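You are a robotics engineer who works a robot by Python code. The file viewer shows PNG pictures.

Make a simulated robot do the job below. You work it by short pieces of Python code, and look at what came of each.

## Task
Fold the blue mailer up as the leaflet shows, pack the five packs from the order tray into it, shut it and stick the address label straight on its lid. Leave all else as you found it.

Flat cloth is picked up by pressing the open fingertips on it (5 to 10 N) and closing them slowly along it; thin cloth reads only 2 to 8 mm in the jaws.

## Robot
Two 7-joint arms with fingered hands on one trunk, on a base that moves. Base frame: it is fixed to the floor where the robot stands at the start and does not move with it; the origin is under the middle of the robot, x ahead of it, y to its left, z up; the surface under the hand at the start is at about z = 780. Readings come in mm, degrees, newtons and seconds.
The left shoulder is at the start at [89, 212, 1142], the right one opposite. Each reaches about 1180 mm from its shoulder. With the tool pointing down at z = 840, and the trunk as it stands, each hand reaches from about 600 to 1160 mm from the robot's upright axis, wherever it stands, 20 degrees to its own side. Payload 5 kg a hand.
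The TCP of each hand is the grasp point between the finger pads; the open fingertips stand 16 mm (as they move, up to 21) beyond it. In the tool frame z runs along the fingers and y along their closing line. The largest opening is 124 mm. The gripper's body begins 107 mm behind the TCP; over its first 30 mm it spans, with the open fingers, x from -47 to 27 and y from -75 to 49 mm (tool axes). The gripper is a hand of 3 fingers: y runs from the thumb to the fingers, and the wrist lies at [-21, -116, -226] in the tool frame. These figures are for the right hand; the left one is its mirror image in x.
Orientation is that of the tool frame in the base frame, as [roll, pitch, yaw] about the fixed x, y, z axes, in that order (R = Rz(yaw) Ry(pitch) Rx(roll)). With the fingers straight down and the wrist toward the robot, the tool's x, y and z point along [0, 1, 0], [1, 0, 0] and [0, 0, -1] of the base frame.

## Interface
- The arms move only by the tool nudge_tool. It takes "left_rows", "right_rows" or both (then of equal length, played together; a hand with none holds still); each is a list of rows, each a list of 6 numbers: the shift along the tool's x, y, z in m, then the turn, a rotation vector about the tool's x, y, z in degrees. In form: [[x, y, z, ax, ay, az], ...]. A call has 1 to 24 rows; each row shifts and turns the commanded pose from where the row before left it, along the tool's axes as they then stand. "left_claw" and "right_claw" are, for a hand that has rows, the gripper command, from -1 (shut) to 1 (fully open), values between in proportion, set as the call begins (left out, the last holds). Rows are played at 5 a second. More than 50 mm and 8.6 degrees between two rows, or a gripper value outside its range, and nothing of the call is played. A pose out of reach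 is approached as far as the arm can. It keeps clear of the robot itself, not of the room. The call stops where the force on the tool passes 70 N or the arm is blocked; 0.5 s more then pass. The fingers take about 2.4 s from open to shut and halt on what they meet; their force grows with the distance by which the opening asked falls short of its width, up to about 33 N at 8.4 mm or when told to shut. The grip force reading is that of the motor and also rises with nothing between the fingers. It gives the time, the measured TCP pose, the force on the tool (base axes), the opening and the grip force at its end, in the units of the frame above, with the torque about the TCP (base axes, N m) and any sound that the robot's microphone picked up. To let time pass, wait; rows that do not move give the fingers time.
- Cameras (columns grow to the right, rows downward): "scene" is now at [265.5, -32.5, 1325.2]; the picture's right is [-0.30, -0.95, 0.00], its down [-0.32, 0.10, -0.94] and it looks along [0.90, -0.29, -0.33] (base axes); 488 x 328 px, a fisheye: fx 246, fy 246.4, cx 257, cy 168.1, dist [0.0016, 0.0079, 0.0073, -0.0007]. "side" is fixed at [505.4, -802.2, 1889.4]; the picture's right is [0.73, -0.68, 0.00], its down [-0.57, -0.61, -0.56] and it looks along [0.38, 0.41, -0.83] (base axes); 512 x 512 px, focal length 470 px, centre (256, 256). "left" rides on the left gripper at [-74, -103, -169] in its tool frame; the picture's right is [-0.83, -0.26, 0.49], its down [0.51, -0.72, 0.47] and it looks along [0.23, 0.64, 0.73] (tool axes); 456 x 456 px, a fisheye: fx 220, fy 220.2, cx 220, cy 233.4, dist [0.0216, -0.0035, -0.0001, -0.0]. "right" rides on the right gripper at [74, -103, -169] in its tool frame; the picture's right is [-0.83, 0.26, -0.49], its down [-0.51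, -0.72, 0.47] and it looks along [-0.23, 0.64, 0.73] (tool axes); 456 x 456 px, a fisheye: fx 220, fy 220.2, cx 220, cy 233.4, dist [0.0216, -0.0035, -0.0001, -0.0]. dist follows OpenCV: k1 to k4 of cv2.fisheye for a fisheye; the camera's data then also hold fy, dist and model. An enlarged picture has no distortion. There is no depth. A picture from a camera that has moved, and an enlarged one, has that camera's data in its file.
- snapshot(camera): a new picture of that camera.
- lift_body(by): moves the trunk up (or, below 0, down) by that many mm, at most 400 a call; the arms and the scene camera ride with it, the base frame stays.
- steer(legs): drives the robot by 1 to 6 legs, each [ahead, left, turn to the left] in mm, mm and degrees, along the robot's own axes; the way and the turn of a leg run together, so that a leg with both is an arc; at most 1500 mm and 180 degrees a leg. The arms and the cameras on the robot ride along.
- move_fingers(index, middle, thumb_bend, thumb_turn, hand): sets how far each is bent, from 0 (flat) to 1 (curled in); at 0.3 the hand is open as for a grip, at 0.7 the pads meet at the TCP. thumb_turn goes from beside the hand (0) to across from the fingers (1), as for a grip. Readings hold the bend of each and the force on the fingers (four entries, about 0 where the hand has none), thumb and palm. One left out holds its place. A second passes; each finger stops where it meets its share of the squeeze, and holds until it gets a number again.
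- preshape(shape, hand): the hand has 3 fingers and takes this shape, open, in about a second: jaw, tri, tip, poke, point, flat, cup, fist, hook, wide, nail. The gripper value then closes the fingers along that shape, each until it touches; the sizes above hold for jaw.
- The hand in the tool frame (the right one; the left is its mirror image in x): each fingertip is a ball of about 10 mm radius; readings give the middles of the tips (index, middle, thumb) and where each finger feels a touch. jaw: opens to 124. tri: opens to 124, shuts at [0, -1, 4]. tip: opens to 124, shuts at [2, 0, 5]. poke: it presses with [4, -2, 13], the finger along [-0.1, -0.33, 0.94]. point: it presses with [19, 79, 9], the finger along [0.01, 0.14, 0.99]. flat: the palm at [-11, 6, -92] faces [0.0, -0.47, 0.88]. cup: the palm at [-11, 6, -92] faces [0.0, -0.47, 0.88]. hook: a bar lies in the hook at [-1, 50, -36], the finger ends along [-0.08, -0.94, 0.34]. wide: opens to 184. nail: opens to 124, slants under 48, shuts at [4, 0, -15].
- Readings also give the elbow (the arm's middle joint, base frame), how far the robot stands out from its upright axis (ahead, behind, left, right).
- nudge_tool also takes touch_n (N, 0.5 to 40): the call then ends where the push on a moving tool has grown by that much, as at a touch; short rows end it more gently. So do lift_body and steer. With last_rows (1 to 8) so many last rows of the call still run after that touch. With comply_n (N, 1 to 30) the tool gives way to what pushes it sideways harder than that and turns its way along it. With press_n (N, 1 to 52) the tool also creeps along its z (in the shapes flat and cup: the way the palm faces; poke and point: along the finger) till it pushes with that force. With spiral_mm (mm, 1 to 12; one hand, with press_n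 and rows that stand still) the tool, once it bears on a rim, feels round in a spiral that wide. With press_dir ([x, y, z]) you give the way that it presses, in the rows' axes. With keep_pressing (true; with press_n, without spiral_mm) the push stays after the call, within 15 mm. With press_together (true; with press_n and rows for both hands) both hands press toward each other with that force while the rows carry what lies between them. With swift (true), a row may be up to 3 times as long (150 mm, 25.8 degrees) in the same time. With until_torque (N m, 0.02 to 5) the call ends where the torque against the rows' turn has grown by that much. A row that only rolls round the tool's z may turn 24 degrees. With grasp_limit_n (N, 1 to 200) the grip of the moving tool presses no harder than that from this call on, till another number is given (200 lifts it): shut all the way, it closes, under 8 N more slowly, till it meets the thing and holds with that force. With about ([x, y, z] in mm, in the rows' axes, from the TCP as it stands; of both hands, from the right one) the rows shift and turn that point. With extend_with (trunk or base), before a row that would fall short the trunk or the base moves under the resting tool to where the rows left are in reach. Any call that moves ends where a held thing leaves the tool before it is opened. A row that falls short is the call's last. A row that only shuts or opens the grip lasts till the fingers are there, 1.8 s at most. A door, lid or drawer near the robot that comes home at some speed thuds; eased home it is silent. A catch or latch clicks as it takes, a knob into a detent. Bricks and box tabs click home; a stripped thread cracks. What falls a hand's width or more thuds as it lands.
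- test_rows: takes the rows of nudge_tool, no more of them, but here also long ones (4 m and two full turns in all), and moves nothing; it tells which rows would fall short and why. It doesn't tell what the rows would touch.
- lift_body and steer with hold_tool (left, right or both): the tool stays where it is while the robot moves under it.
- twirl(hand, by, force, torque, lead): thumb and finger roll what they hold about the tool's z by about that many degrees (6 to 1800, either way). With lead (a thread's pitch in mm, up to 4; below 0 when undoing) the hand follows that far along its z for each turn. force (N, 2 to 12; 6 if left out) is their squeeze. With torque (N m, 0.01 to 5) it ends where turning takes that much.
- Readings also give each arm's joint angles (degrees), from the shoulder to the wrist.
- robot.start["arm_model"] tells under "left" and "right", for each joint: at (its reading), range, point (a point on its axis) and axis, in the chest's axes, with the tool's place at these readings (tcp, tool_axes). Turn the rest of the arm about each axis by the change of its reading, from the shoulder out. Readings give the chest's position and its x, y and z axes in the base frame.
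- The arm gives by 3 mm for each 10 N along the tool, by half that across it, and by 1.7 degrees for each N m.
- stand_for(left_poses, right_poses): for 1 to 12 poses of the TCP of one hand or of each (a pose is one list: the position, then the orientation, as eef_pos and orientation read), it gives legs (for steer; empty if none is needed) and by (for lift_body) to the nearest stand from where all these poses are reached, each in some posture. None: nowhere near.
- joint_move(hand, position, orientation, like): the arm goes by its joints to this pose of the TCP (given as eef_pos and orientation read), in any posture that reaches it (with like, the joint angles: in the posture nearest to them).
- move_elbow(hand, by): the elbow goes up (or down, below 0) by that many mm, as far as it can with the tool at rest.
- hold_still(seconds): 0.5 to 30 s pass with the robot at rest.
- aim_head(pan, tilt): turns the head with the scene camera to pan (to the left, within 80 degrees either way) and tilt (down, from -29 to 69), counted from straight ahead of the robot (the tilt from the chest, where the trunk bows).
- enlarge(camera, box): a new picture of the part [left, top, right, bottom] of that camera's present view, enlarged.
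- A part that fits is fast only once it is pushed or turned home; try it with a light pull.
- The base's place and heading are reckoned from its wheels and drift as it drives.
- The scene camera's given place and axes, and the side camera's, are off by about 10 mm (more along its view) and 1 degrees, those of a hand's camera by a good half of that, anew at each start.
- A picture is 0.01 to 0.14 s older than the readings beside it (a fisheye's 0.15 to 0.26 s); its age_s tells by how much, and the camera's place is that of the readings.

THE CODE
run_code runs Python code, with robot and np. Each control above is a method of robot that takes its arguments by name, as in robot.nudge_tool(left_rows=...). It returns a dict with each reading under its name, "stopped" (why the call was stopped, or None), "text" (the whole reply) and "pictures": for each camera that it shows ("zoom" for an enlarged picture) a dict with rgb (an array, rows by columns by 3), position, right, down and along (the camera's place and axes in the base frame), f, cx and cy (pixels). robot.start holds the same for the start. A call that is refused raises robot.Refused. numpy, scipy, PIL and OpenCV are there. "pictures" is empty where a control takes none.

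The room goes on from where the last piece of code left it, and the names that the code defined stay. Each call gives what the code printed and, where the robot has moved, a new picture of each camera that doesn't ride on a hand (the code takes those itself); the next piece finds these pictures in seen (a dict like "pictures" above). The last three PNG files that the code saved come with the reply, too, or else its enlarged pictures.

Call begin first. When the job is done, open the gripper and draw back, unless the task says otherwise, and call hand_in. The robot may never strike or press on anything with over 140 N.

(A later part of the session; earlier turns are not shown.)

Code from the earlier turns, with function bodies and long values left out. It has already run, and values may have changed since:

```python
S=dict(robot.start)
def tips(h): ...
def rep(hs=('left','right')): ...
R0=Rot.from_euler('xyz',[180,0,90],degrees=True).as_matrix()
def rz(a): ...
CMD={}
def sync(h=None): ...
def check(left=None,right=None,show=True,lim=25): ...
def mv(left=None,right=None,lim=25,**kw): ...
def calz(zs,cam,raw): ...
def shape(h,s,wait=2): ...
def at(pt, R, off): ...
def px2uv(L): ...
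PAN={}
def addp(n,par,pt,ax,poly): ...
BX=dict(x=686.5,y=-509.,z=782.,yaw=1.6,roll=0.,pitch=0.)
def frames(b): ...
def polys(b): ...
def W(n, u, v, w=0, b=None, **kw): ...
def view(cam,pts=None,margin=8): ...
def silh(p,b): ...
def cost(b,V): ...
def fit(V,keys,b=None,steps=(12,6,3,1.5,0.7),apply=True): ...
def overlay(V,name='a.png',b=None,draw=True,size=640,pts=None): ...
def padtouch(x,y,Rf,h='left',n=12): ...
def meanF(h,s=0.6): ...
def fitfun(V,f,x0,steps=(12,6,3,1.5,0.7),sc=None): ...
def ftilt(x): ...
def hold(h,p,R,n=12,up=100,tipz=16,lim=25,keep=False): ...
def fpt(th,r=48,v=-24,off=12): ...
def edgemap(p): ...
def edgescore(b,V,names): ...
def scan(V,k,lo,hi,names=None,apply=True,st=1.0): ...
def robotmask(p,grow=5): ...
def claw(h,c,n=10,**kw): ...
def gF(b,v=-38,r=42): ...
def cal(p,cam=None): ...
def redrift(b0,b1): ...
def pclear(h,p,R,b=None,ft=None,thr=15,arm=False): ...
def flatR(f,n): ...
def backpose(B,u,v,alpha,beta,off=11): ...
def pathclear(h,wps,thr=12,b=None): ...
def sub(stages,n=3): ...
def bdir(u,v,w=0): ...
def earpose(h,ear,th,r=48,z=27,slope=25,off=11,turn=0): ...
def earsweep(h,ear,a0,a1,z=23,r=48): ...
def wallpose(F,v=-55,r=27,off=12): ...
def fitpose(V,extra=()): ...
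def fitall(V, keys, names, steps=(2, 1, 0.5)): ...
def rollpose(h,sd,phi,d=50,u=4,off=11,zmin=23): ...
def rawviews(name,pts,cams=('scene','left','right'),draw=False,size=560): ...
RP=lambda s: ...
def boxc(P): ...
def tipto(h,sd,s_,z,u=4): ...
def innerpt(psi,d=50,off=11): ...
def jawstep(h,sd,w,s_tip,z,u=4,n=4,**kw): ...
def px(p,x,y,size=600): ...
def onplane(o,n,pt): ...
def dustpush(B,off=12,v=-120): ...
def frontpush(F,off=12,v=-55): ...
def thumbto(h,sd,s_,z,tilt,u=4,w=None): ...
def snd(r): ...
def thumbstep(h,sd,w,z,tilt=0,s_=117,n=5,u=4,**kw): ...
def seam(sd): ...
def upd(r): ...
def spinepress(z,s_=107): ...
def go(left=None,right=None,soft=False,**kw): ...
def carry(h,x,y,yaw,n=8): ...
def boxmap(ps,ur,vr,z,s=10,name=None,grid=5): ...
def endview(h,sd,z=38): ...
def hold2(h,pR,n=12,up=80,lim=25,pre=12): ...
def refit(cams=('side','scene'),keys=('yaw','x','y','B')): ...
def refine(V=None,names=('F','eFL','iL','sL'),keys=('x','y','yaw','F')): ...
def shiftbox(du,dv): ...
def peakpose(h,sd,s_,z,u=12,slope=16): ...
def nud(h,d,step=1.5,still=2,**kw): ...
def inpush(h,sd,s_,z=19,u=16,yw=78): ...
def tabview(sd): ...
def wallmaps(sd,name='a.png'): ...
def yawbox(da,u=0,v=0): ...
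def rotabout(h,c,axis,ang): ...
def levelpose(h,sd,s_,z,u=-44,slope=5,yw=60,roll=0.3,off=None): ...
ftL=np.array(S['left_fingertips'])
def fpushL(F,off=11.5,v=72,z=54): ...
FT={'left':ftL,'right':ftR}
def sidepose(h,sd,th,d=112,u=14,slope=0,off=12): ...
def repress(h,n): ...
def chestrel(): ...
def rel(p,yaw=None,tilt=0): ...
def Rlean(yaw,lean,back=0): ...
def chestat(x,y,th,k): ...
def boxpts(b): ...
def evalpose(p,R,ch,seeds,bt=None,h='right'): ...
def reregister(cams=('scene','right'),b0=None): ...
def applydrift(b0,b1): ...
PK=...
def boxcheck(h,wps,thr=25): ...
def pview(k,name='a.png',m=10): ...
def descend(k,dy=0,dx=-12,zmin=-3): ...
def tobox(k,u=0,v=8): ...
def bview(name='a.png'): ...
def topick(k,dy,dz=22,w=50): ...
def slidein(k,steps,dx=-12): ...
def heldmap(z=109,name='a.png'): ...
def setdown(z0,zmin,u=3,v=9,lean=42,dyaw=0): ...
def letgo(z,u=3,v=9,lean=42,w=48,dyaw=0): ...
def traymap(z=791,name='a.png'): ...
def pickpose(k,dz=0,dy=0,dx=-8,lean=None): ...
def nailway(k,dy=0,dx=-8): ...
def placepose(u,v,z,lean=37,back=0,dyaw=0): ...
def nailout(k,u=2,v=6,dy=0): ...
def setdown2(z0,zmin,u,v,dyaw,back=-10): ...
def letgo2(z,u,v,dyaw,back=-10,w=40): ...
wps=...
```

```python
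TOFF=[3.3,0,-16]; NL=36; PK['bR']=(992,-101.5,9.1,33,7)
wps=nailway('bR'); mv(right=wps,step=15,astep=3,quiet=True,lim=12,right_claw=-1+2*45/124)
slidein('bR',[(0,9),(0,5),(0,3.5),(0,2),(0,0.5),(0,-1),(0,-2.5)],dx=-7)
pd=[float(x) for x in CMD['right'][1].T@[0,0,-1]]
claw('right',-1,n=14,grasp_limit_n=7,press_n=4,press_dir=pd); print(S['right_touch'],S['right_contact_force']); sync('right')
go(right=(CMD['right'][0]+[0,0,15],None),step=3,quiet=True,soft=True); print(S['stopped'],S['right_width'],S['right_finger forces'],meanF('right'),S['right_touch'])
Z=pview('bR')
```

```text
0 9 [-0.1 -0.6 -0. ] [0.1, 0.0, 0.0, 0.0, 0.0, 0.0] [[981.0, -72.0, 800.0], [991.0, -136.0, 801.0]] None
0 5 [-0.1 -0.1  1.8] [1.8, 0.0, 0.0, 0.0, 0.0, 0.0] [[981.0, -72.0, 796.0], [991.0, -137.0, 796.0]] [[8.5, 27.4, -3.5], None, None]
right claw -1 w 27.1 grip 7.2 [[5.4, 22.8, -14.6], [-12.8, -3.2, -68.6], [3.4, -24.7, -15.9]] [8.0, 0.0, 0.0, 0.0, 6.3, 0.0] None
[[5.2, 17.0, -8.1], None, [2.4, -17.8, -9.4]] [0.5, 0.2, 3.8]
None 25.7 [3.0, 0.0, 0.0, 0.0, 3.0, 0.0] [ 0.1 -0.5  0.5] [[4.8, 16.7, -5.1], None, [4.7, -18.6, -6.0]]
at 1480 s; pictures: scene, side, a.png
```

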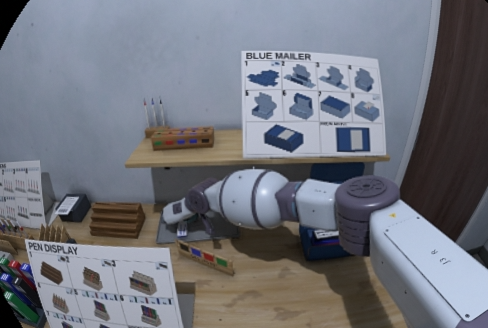

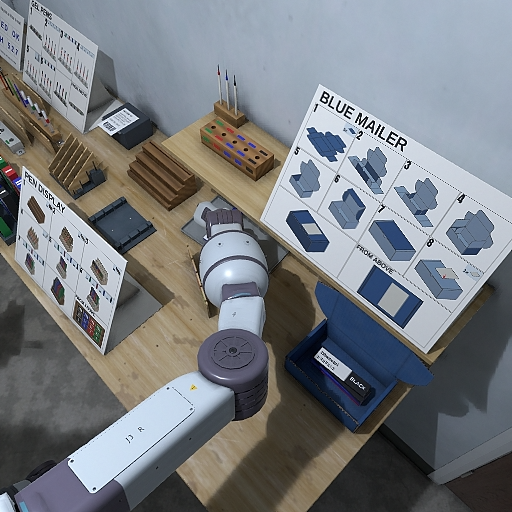

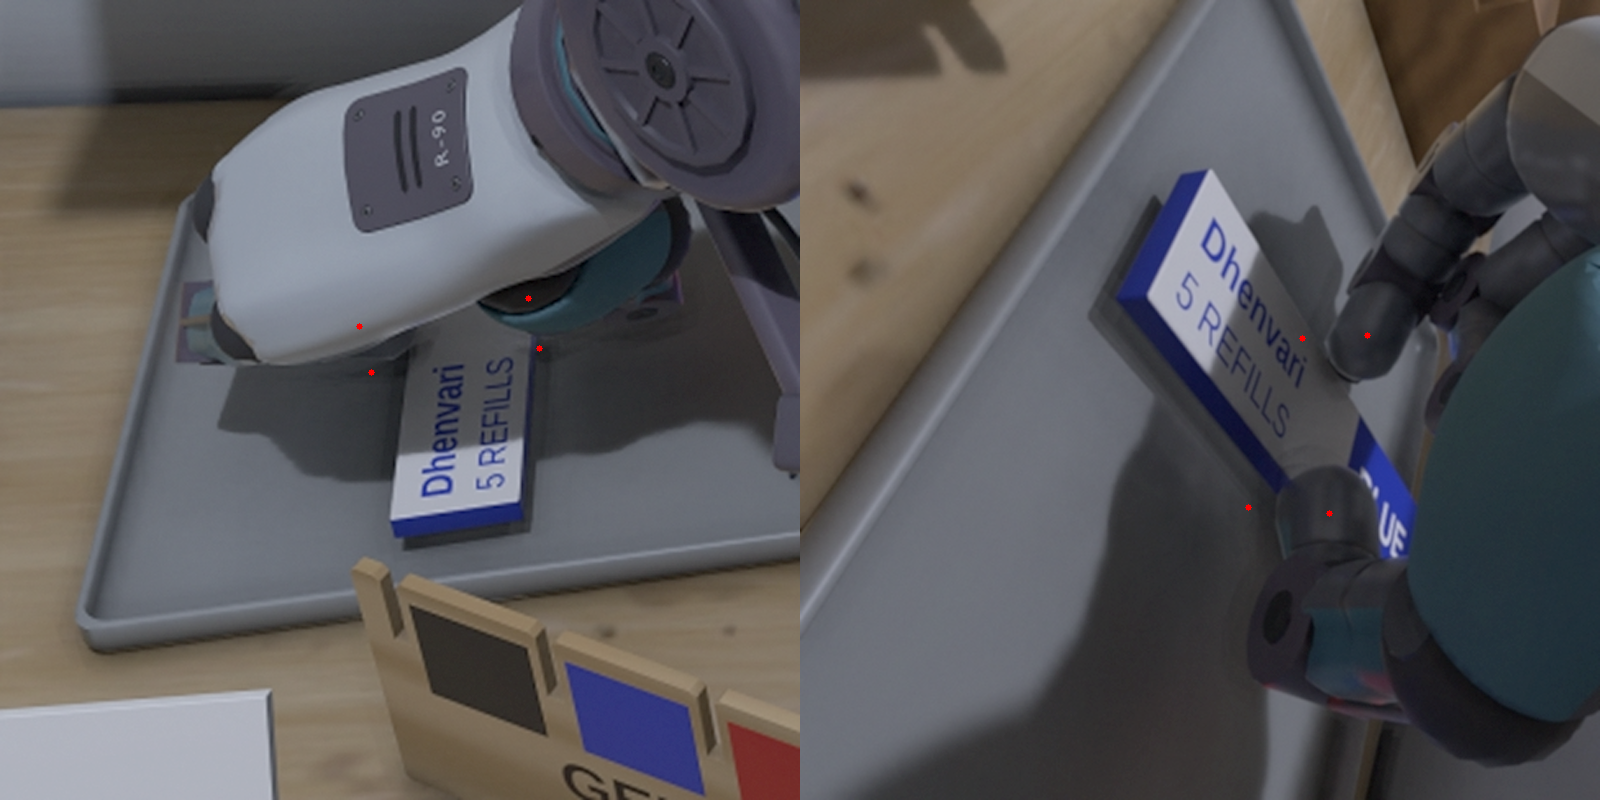

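```python
BX.update(x=899.5,y=-634.5,yaw=1.7,lid=6)
Vs=view('side'); fitall([Vs],['x','y','yaw','lid'],['F','sL','sR','pL','pR','dL','dR'],steps=(1,0.5)); overlay([Vs],name='b.png',size=700)
boxmap([Vs],(-80,80),(-120,120),47,s=4,name='c.png',grid=10)
nailout('bR',u=-6,v=4); heldmap(92)
```

```text
{'x': 901.3, 'y': -634.5, 'yaw': 2.7, 'lid': 9.2}
25.6 [3.3, 0.0, 0.1, 0.0, 3.2, 0.0] [[4.9, 16.9, -5.0], None, [5.1, -17.9, -5.4]]
{'palm': 6, 'index': 8, 'middle': 6}
25.6 [3.2, 0.0, 0.1, 0.0, 3.3, 0.1] [[4.0, 16.1, -5.0], None, [6.2, -18.1, -6.1]]
at 1495 s; pictures: scene, side, b.png, c.png, a.png
```

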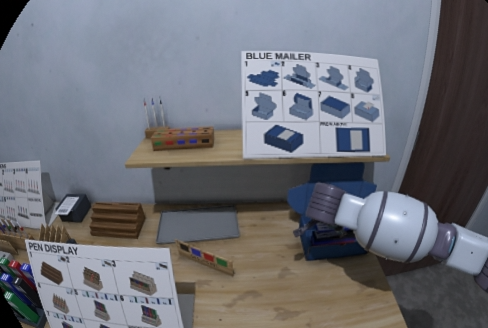

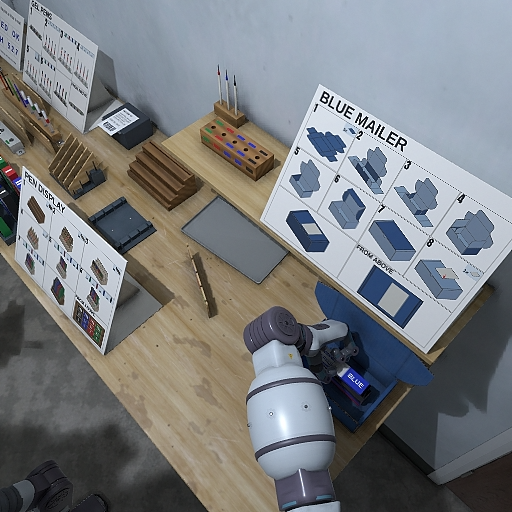

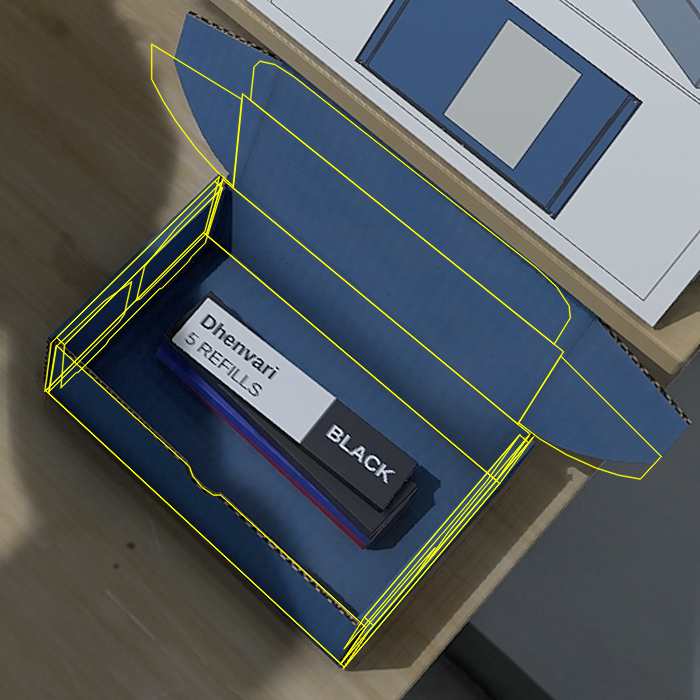

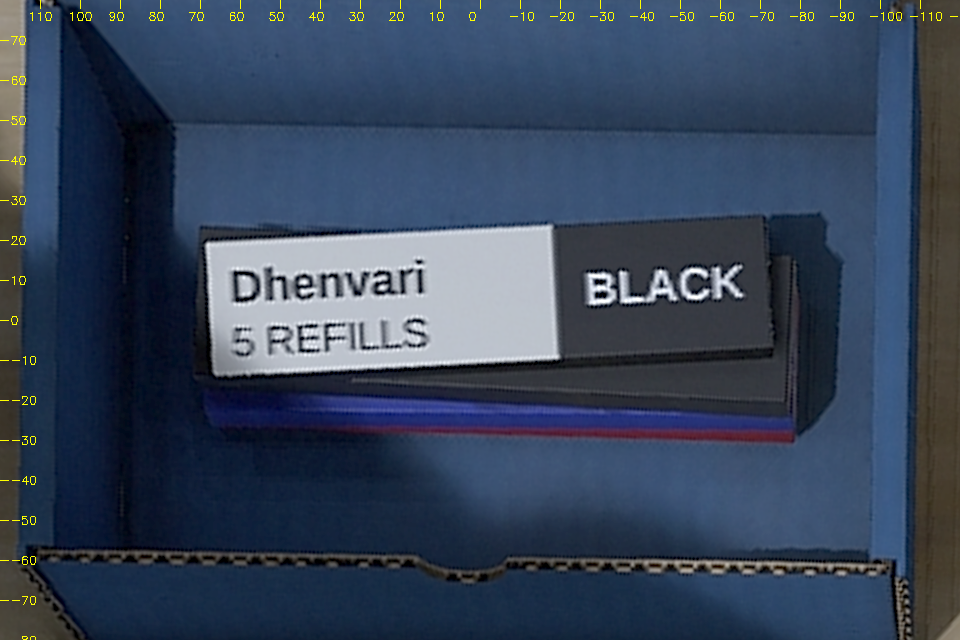

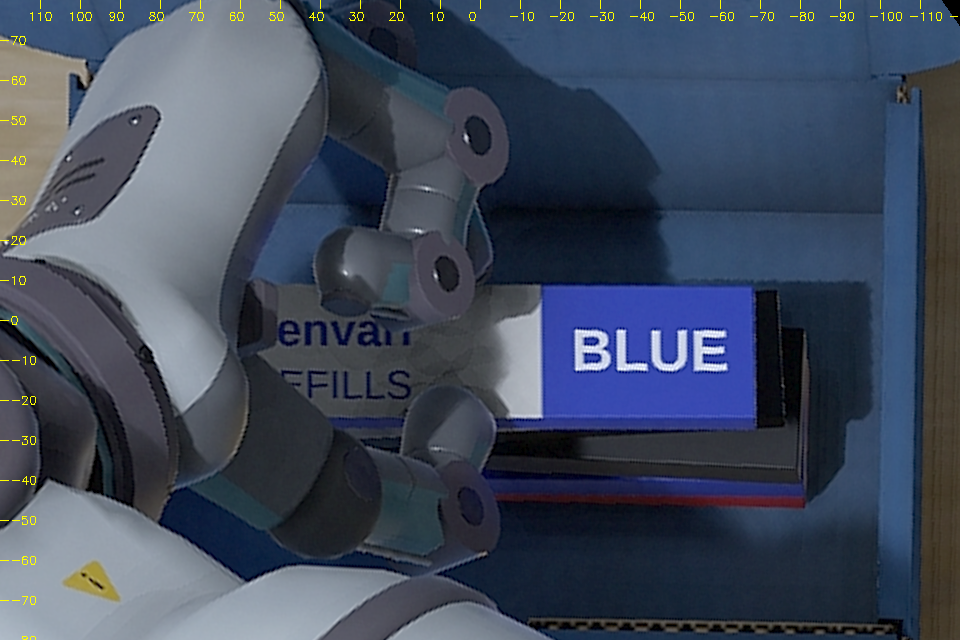

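```python
BX.update(lid=-2,B=86.5)
z=setdown2(70,56,2,1,-3); letgo2(z,2,1,-3)
heldmap(54); Z=bview('b.png')
```

```text
70.0 [ 0.4  0.2 -0.9] [3.1, 0.0, 0.1, 0.0, 3.2, 0.0] None
68.0 [-0.1 -0.1 -0.3] [3.1, 0.1, 0.1, 0.0, 3.3, 0.0] None
66.0 [ 0.   0.2 -0.7] [3.1, 0.1, 0.0, 0.1, 3.1, 0.0] None
64.0 [-1.   0.4  0.6] [0.0, 0.0, 0.1, 0.1, 0.1, 0.0] stopped in row 3 (right hand): the held thing left the tool; the commanded pose is now the measured one
right claw -0.3548387096774194 w 39.0 grip 0.1 [[2.9, 30.2, -14.1], [-13.3, -4.5, -57.2], [3.4, -31.5, -15.5]] [0.0, 0.0, 0.0, 0.0, 0.1, 0.0] None
at 1507 s; pictures: scene, side, a.png, b.png
```

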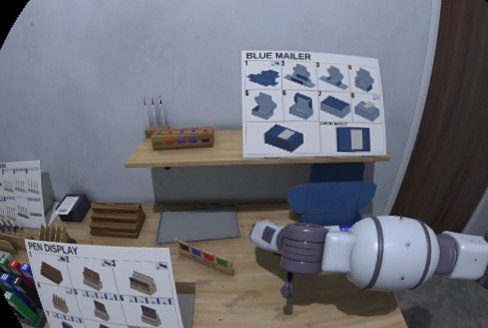

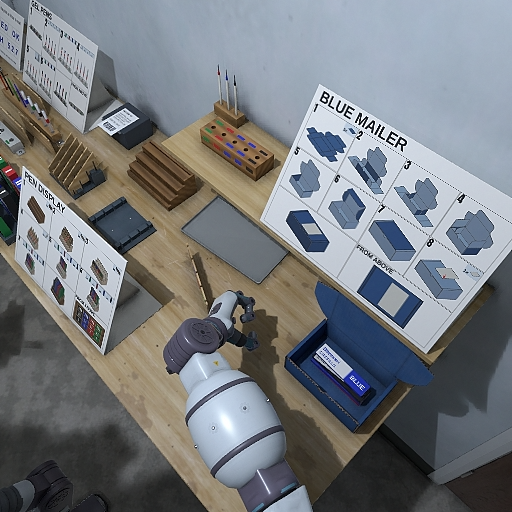

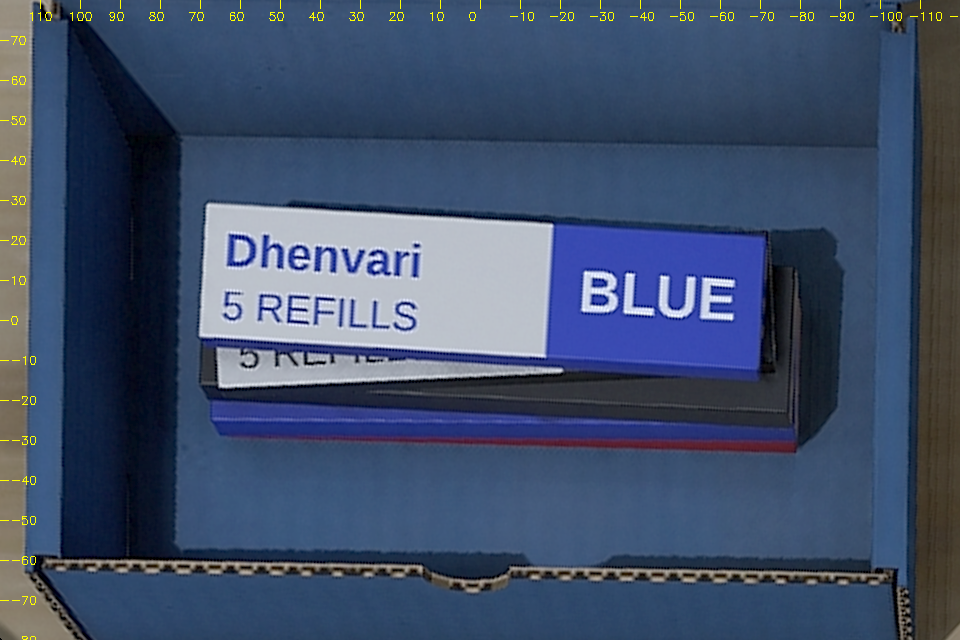

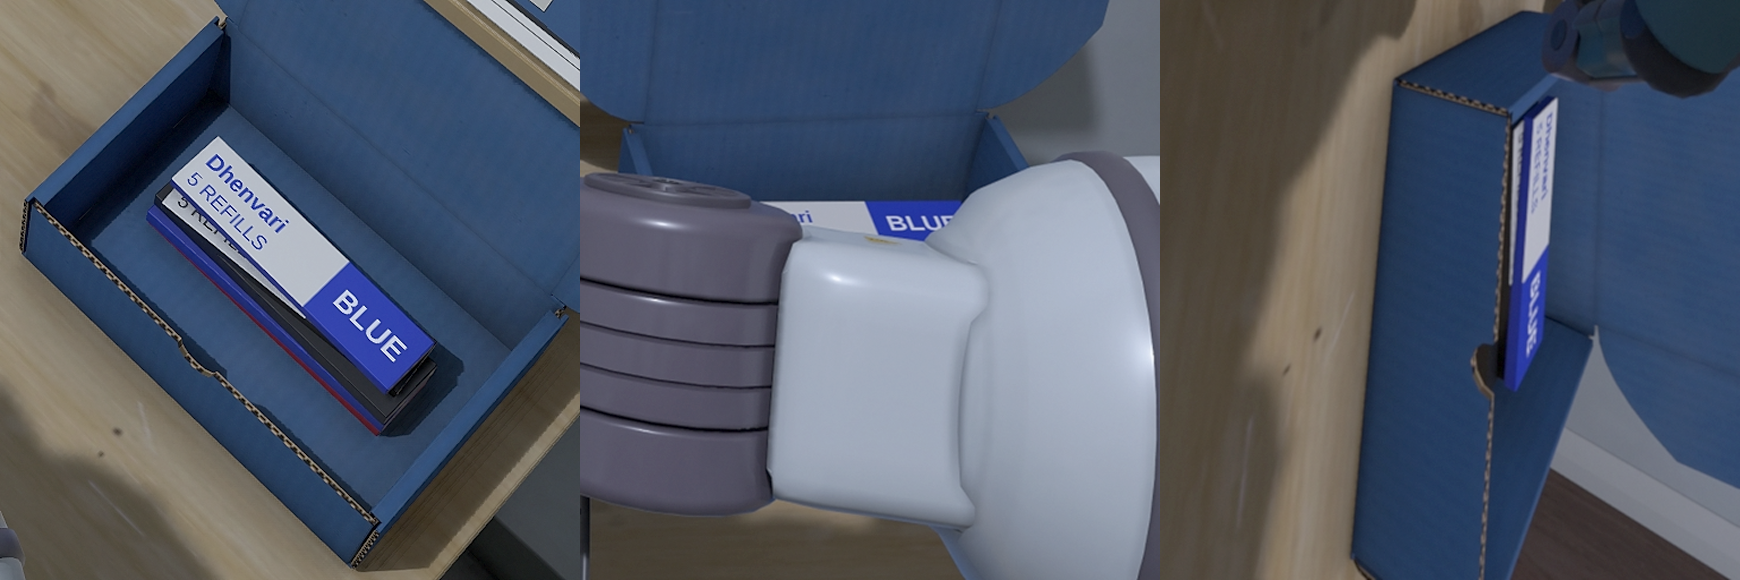

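```python
shape('right','tip',1); claw('right',-1+2*30/124,n=8,grasp_limit_n=200)
TOFF=[0,0,4.3]; NL=45
PK['t']=(1012,-262,9.0,0,12)
def tp(dy,dz): 
    p,R=pickpose('t',dz=dz,dx=0); return (p+[0,dy,0],R)
mv(right=[(np.array([880,-300,890.]),Rlean(90,45)),(tp(0,40)[0]+[-45,0,10],tp(0,0)[1]),tp(0,18),tp(0,5)],step=12,quiet=True,lim=12)
print(tips('right').round(0))
go(right=tp(-20,5),step=2,quiet=True); print(S['right_finger forces'],S['right_touch'])
mv(right=[tp(-12,22),(tp(-20,40)[0]+[-50,0,15],None),(np.array([840,-420,895.]),Rlean(70,42))],step=12,quiet=True,lim=12)
traymap(796)
```

```text
right tip [[-0.1, 71.5, 3.4], [-13.3, -4.5, -57.2], [0.2, -72.3, 1.5]]
right claw -0.5161290322580645 w 31.6 grip 0.0 [[1.7, 25.0, 4.7], [-13.0, -3.2, -55.8], [0.1, -26.2, 3.9]] [0.0, 0.0, 0.1, 0.0, 0.1, 0.1] None
[[1005. -238.  796.]
 [ 978. -271.  850.]
 [1014. -289.  798.]]
[0.1, 0.0, 0.1, 0.0, 0.2, 0.1] None
at 1527 s; pictures: scene, side, a.png
```

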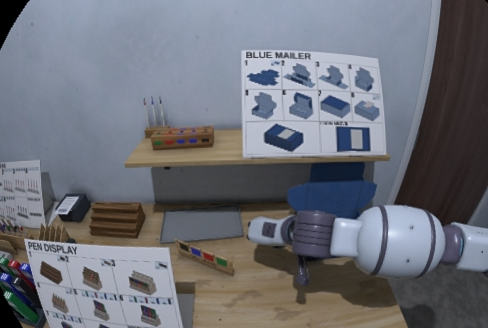

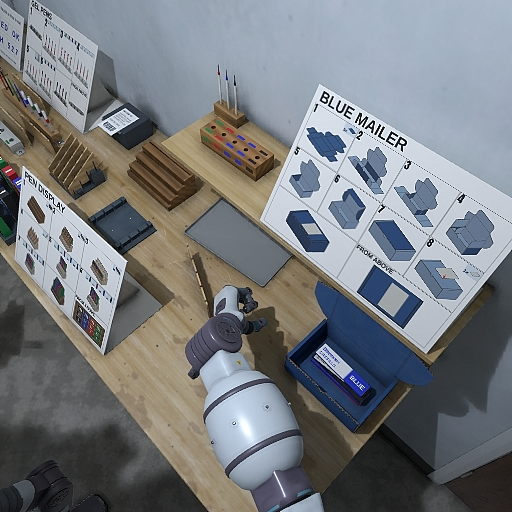

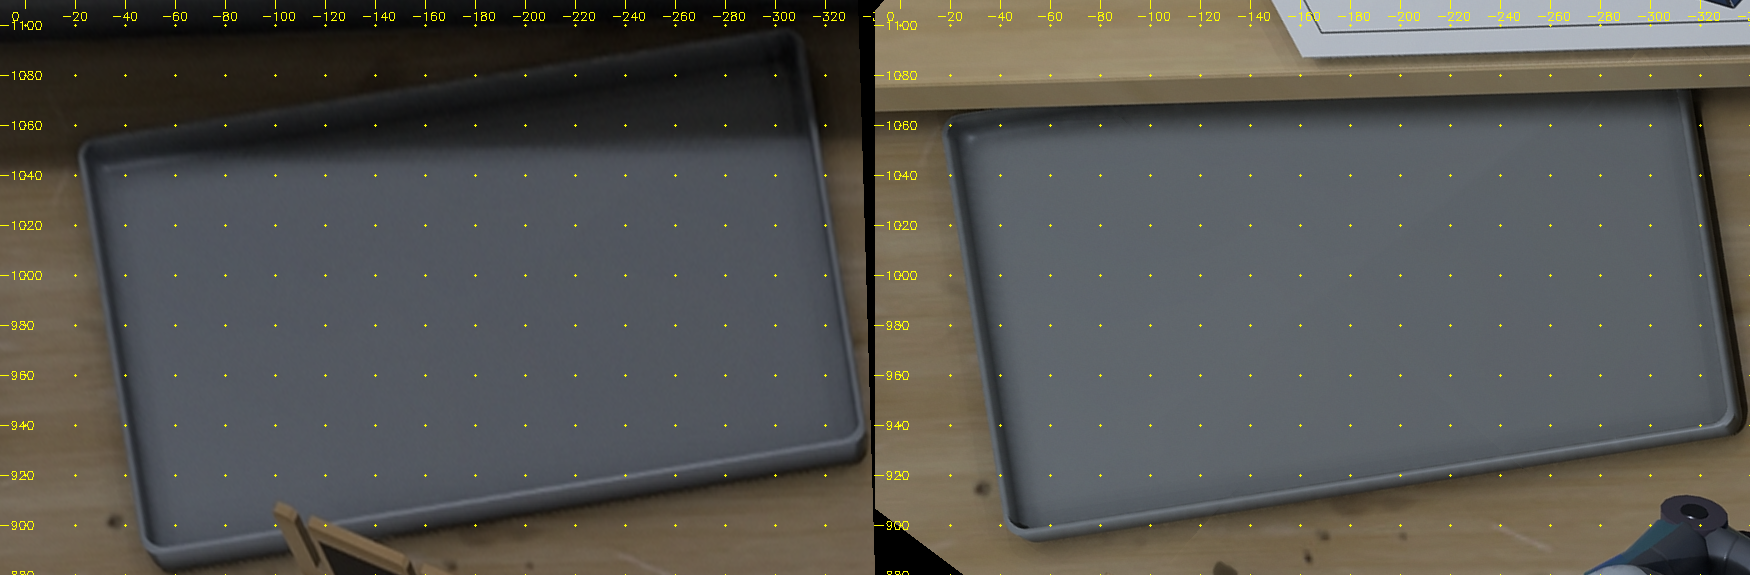

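```python
print({k:PAN[k][3][:,:2].round(1).tolist() for k in('dL','T','lid','F')})
shape('right','jaw',1); claw('right',-1+2*32/124,n=8,grasp_limit_n=200)
mv(right=[(np.array([720,-560,920.]),Rlean(35,15)),(np.array([640,-760,940.]),Rlean(25,0))],quiet=True)
BX.update(lid=-2,B=86.5)
V=[view('side'),view('scene')]
x,b=fitfun(V,lambda x:dict(BX,x=x[0],y=x[1],yaw=x[2],B=x[3],lid=x[4]),[BX[k] for k in('x','y','yaw','B','lid')],steps=(3,1.5,0.7),sc=[1,1,0.3,0.5,0.5]); BX.update(b); print(x)
fitall(V,['x','y','yaw','B','lid'],['F','B','lid','dL','T','dR','sR','sL','pL','pR'],steps=(1,0.5)); b0=dict(BX)
overlay(V,name='b.png',size=700)
x,y,th=S['robot x, y, heading']
d=rz(-th)@np.array([16-x,-940-y,0])
r=upd(robot.steer(legs=[[d[0],d[1],0],[0,0,30-th]])); sync(); print(r['stopped'],S['robot x, y, heading']); rep()
```

```text
{'dL': [[265.5, 96.7], [244.0, 157.3], [198.0, 157.3], [181.0, 149.0], [166.5, 139.0], [152.0, 124.3], [143.6, 109.5], [141.8, 96.7]], 'T': [[272.7, 91.5], [314.0, 91.5], [325.0, 88.5], [334.0, 80.0], [337.0, 68.5], [337.0, -68.5], [334.0, -80.0], [325.0, -88.5], [314.0, -91.5], [272.7, -91.5]], 'lid': [[139.0, 96.7], [272.7, 96.7], [272.7, -96.7], [139.0, -96.7]], 'F': [[-68.8, 104.2], [-137.6, 104.2], [-137.6, 10.5], [-130.0, 7.0], [-127.0, 0.0], [-130.0, -7.0], [-137.6, -10.5], [-137.6, -104.2], [-68.8, -104.2]]}
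right jaw [[8.3, 69.1, 4.1], [-15.7, 72.2, 5.1], [0.1, -72.7, 2.1]]
right claw -0.4838709677419355 w 30.9 grip 0.1 [[7.9, 26.4, 5.1], [-15.3, 25.4, 5.5], [-0.3, -27.0, 4.0]] [0.1, 0.0, 0.0, 0.1, 0.0, 0.1] None
[ 901.7 -635.2    1.8   86.8    0.5]
{'x': 902.3, 'y': -635.2, 'yaw': 2.1, 'B': 87.0, 'lid': 0.9}
None [16.3, -928.5, 30.2]
t 1543.0 stopped: None []
  left pos [-184.8 -254.7  822.9] ori [ 179.9    0.2 -179.9] F [-0.4 -1.  -0.3] T [0.03, -0.05, 0.01] w 122.3 ff [0.0, 0.1, 0.0, 0.0, 0.0, 0.1] elbow [-442.9 -505.5 1399.5] q [  82.9  130.9 -115.   133.     8.3  -40.   115.2]
  right pos [  661.8 -1014.    940.4] ori [-179.7    0.2  143.8] F [-0.3  0.3 -0.9] T [0.01, -0.01, 0.0] w 30.9 ff [0.1, 0.0, 0.0, 0.0, 0.1, 0.0] elbow [  409.8 -1496.3  1277.3] q [ 81.8  97.2 -71.7 132.1  70.3 -40.4  19.7]
at 1543 s; pictures: scene, side, b.png
```

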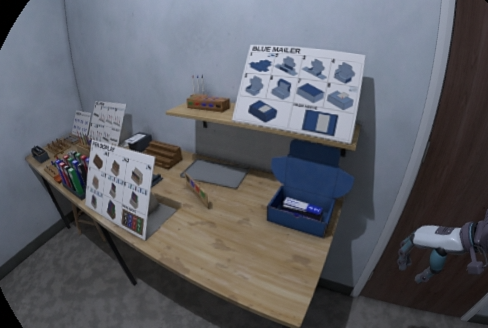

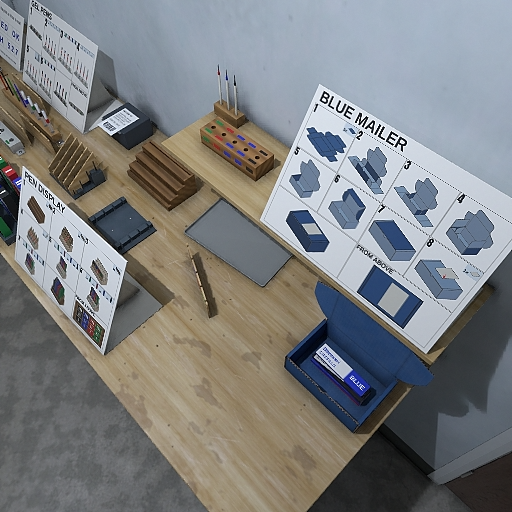

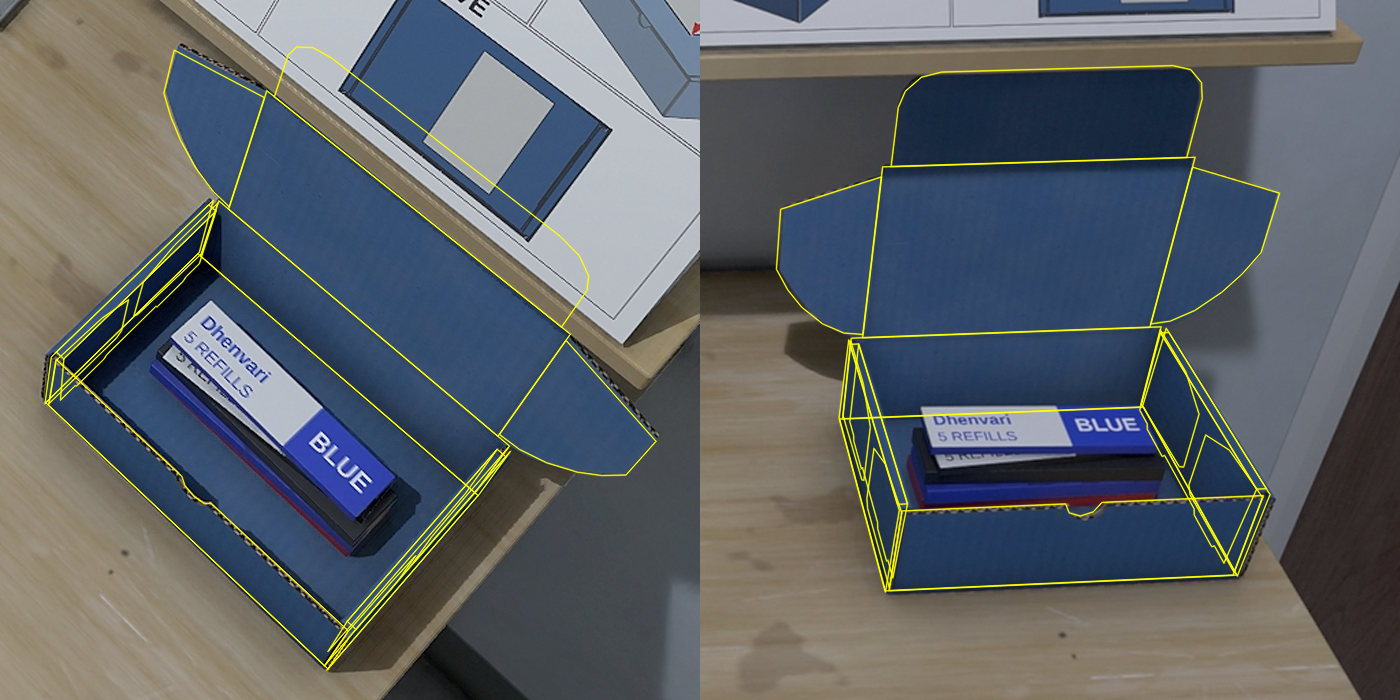

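```python
ALLN=['F','B','lid','dL','T','dR','sR','sL','pL','pR']
fitall([view('side')],['x','y','yaw'],ALLN,steps=(1,0.5)); b0=dict(BX)
mv(right=(np.array([700,-800,930.]),rz(10)@R0),quiet=True)
V,_=reregister(); applydrift(b0,BX); overlay(V,name='b.png',size=700)
Rg=rz(BX['yaw'])@R0; g=(W('base',-68.8,-3,42),Rg)
old=CMD['right']; CMD['right']=g; path=carry('right',645,-580,30,n=10); CMD['right']=old
print(check(right=[(g[0]+[-100,0,90],Rg),(g[0]+[0,0,55],Rg),g]+path))
```

```text
{'x': 902.6, 'y': -634.2, 'yaw': 1.5}
[ 900.7 -637.1    1.8]
{'x': 901.0, 'y': -637.0, 'yaw': 1.8}
drift yaw 0.2983005422236129 shift -1.5685411225118742 -2.7889300167254305
check: every row is in reach {} {'right': (array([ 82.,  36., -79., 118.,  26., -87.,  78.]), 0, array([  607., -1123.,  1033.]))}
True
at 1545 s; pictures: scene, side, b.png
```

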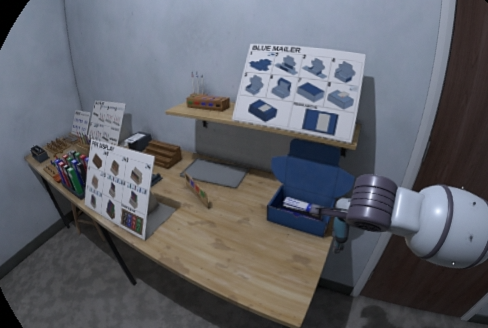

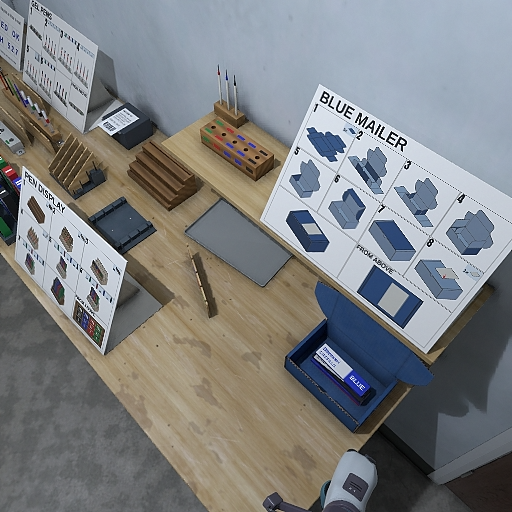

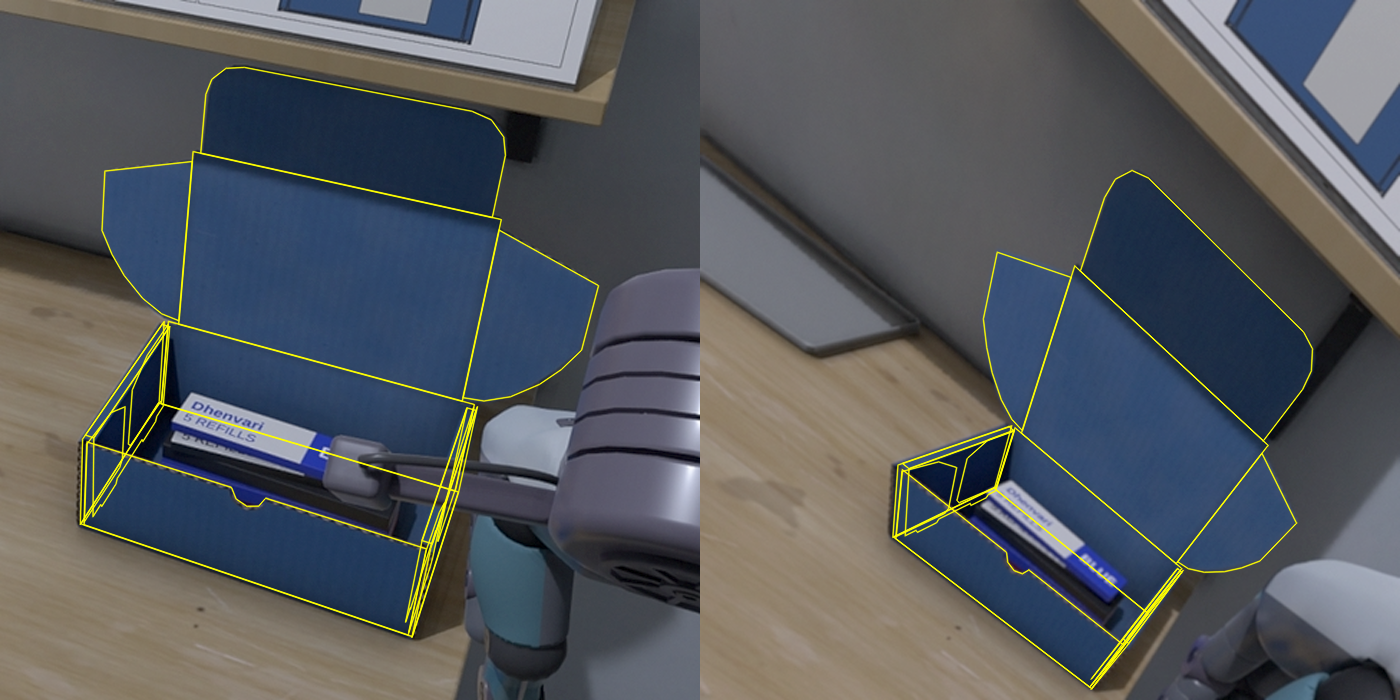

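```python
mv(right=[(g[0]+[-60,0,75],Rg),(g[0]+[0,0,55],Rg)],quiet=True)
mv(right=g,step=10,quiet=True,touch_n=8)
claw('right',-1,n=10,grasp_limit_n=25); print(meanF('right'), boxc(tips('right')).round(1))
path=carry('right',645,-580,30,n=10)
mv(right=path,step=8,astep=2,quiet=True); BX.update(x=645,y=-580,yaw=28); print(S['right_contact_force'])
V=refit(); overlay(V,name='b.png',size=700)
```

```text
right claw -1 w 0.8 grip 24.9 [[7.7, 7.9, 3.6], [-15.3, 9.0, 4.1], [-0.3, -9.4, 3.3]] [15.1, 6.4, 0.0, 0.0, 21.3, 0.0] None
[ 0.2 -1.3  0.2] [[-60.6   4.6  39.7]
 [-59.6 -18.4  39.1]
 [-77.9  -3.3  39.9]]
[0.1, 0.5, 0.0]
{'yaw': 27.0, 'x': 650.2, 'y': -583.9, 'B': 86.5}
at 1563 s; pictures: scene, side, b.png
```

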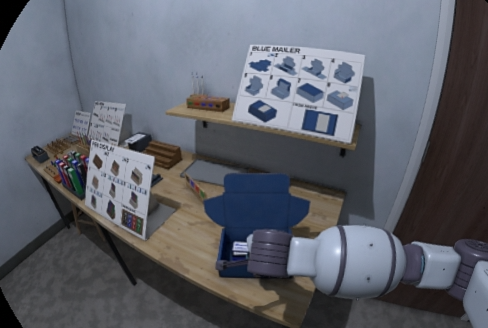

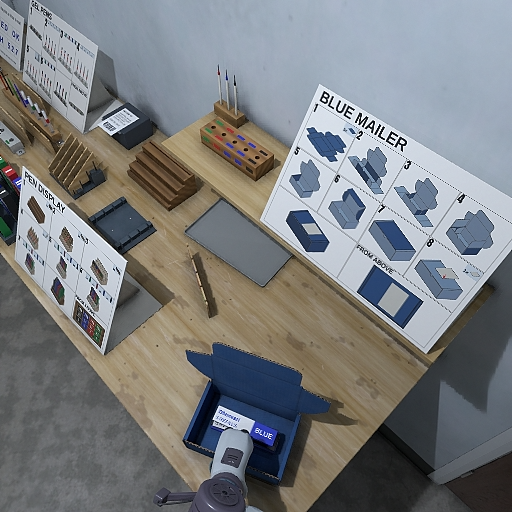

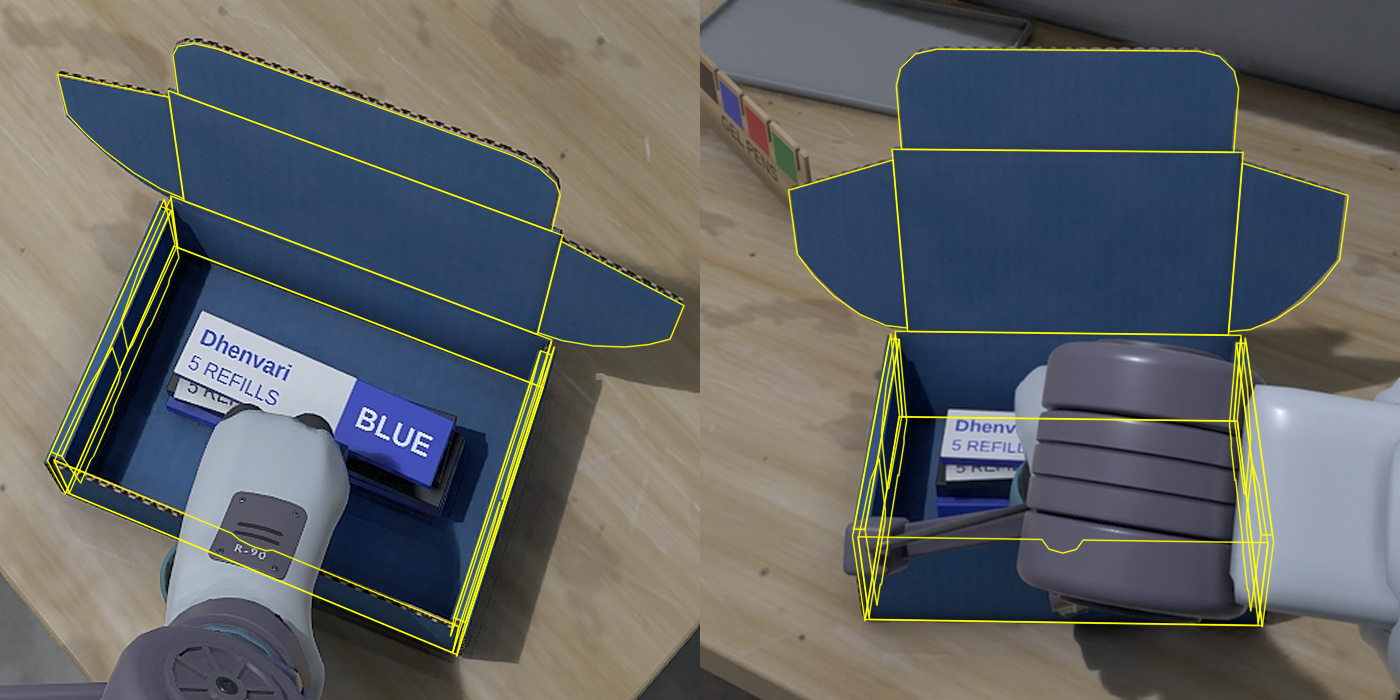

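```python
go(right=(CMD['right'][0]+bdir(5,0,0),None),step=1.5,quiet=True)
claw('right',-1+2*30/124,n=8,grasp_limit_n=200)
mv(right=[(CMD['right'][0]+[0,0,60],None),(W('base',-60,-130,200),Rlean(BX['yaw']+10,0))],step=15,quiet=True)
mv(left=[rel((330,600,950),30,0),rel((560,430,1030),-35,0)],quiet=True)
shape('left','flat',1)
V=refit(keys=('yaw','x','y','B')); fitall(V,['x','y','yaw','B','lid','F'],ALLN,steps=(1,0.5)); overlay(V,name='b.png',size=700)
def dustpose(h,sd,th,r=47,zl=138,slope=18,off=11.5):
    s=1 if sd=='L' else -1
    pt=W('d'+sd,139+zl-70.7,s*(96.7+r),-off,**{'d'+sd:th})
    f=bdir(0,-s,0)*np.cos(np.radians(slope))+np.array([0,0,-1])*np.sin(np.radians(slope))
    return at(pt,flatR(f,bdir(-1,0,0)),FT[h][1])
def lidpinch(h,v,zl=190,yw=0): return at(W('lid',139+zl-70.7,v,0),rz(BX['yaw']+yw)@R0,[0,0,4])
g=lidpinch('right',35); print(pclear('right',*g,thr=20))
print(check(right=[(g[0]+[0,0,110],g[1]),g]))
for th in(-12,0,40,80,112):
    p,R=dustpose('left','L',th); print(th,boxc(p+ftL@R.T).round(0).tolist(),pclear('left',p,R,b=dict(BX,dL=max(th,0)),thr=12))
p,R=dustpose('left','L',-14)
print(check(left=[(p+bdir(0,90,0),R),(p,R)]+[dustpose('left','L',t) for t in(0,40,80,112)],right=[(g[0]+[0,0,110],g[1]),g]))
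```

```text
right claw -0.5161290322580645 w 30.2 grip 0.0 [[7.6, 24.8, 5.7], [-14.1, 24.7, 5.6], [-0.2, -25.6, 3.3]] [0.0, 0.0, 0.0, 0.0, 0.1, 0.1] None
left flat [[-16.1, 117.8, -30.4], [14.7, 131.2, -23.9], [-54.4, 67.9, -58.6]]
{'yaw': 27.8, 'x': 654.7, 'y': -582.2, 'B': 86.8}
{'x': 653.9, 'y': -582.5, 'yaw': 27.8, 'B': 87.0, 'lid': 0.1, 'F': 90.5}
{'lid:index': 14, 'lid:thumb': 14, 'lid:middle': 14, 'T:index': 16, 'T:thumb': 12, 'T:palm': 14, 'T:middle': 16}
check: every row is in reach {} {'right': (array([ 99.,  27., -75.,  99.,  42., -86.,  69.]), 0, array([  645., -1025.,  1137.]))}
True
-12 [[97.0, 143.0, 170.0], [96.0, 140.0, 137.0], [97.0, 187.0, 221.0]] {'dL:index': 8, 'dL:middle': 10}
0 [[88.0, 147.0, 171.0], [87.0, 144.0, 137.0], [88.0, 190.0, 221.0]] {'dL:index': -2, 'dL:middle': 1}
40 [[55.0, 143.0, 173.0], [54.0, 140.0, 139.0], [55.0, 187.0, 223.0]] {'dL:index': 1, 'dL:middle': 0}
80 [[32.0, 119.0, 174.0], [31.0, 116.0, 140.0], [32.0, 163.0, 224.0]] {'dL:index': 4, 'dL:middle': 0}
112 [[29.0, 93.0, 174.0], [28.0, 90.0, 140.0], [28.0, 136.0, 224.0]] {'dL:index': 5, 'dL:middle': 0}
check: left hand would fall short: row 1, 2, 3 (row 1: joint 1, 2 at its end (1 is at the shoulder); short by 19.0 mm and 6.0 degrees; another posture of the arm reaches the last pose; with extend_with the robot looks for a place from which the rows are in reach)
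left fingertips at the last pose, as now bent (base frame): [[635.0, -486.0, 956.0], [637.0, -489.0, 922.0], [616.0, -448.0, 1010.0]]
right fingertips at the last pose, as now bent (base frame): [[725.0, -497.0, 971.0], [736.0, -517.0, 971.0], [683.0, -527.0, 973.0]] {('left', 'board'): (-11, 'wrist'), ('both', 'hands'): (43, 'index', 'thumb')} {'left': (array([-62., 144.,  51.,  66.,   3.,  86., 154.]), 0, array([ 184., -281., 1246.])), 'right': (array([ 99.,  27., -75.,  99.,  42., -86.,  69.]), 0, array([  645., -1025.,  1137.]))}
False
at 1576 s; pictures: scene, side, b.png
```

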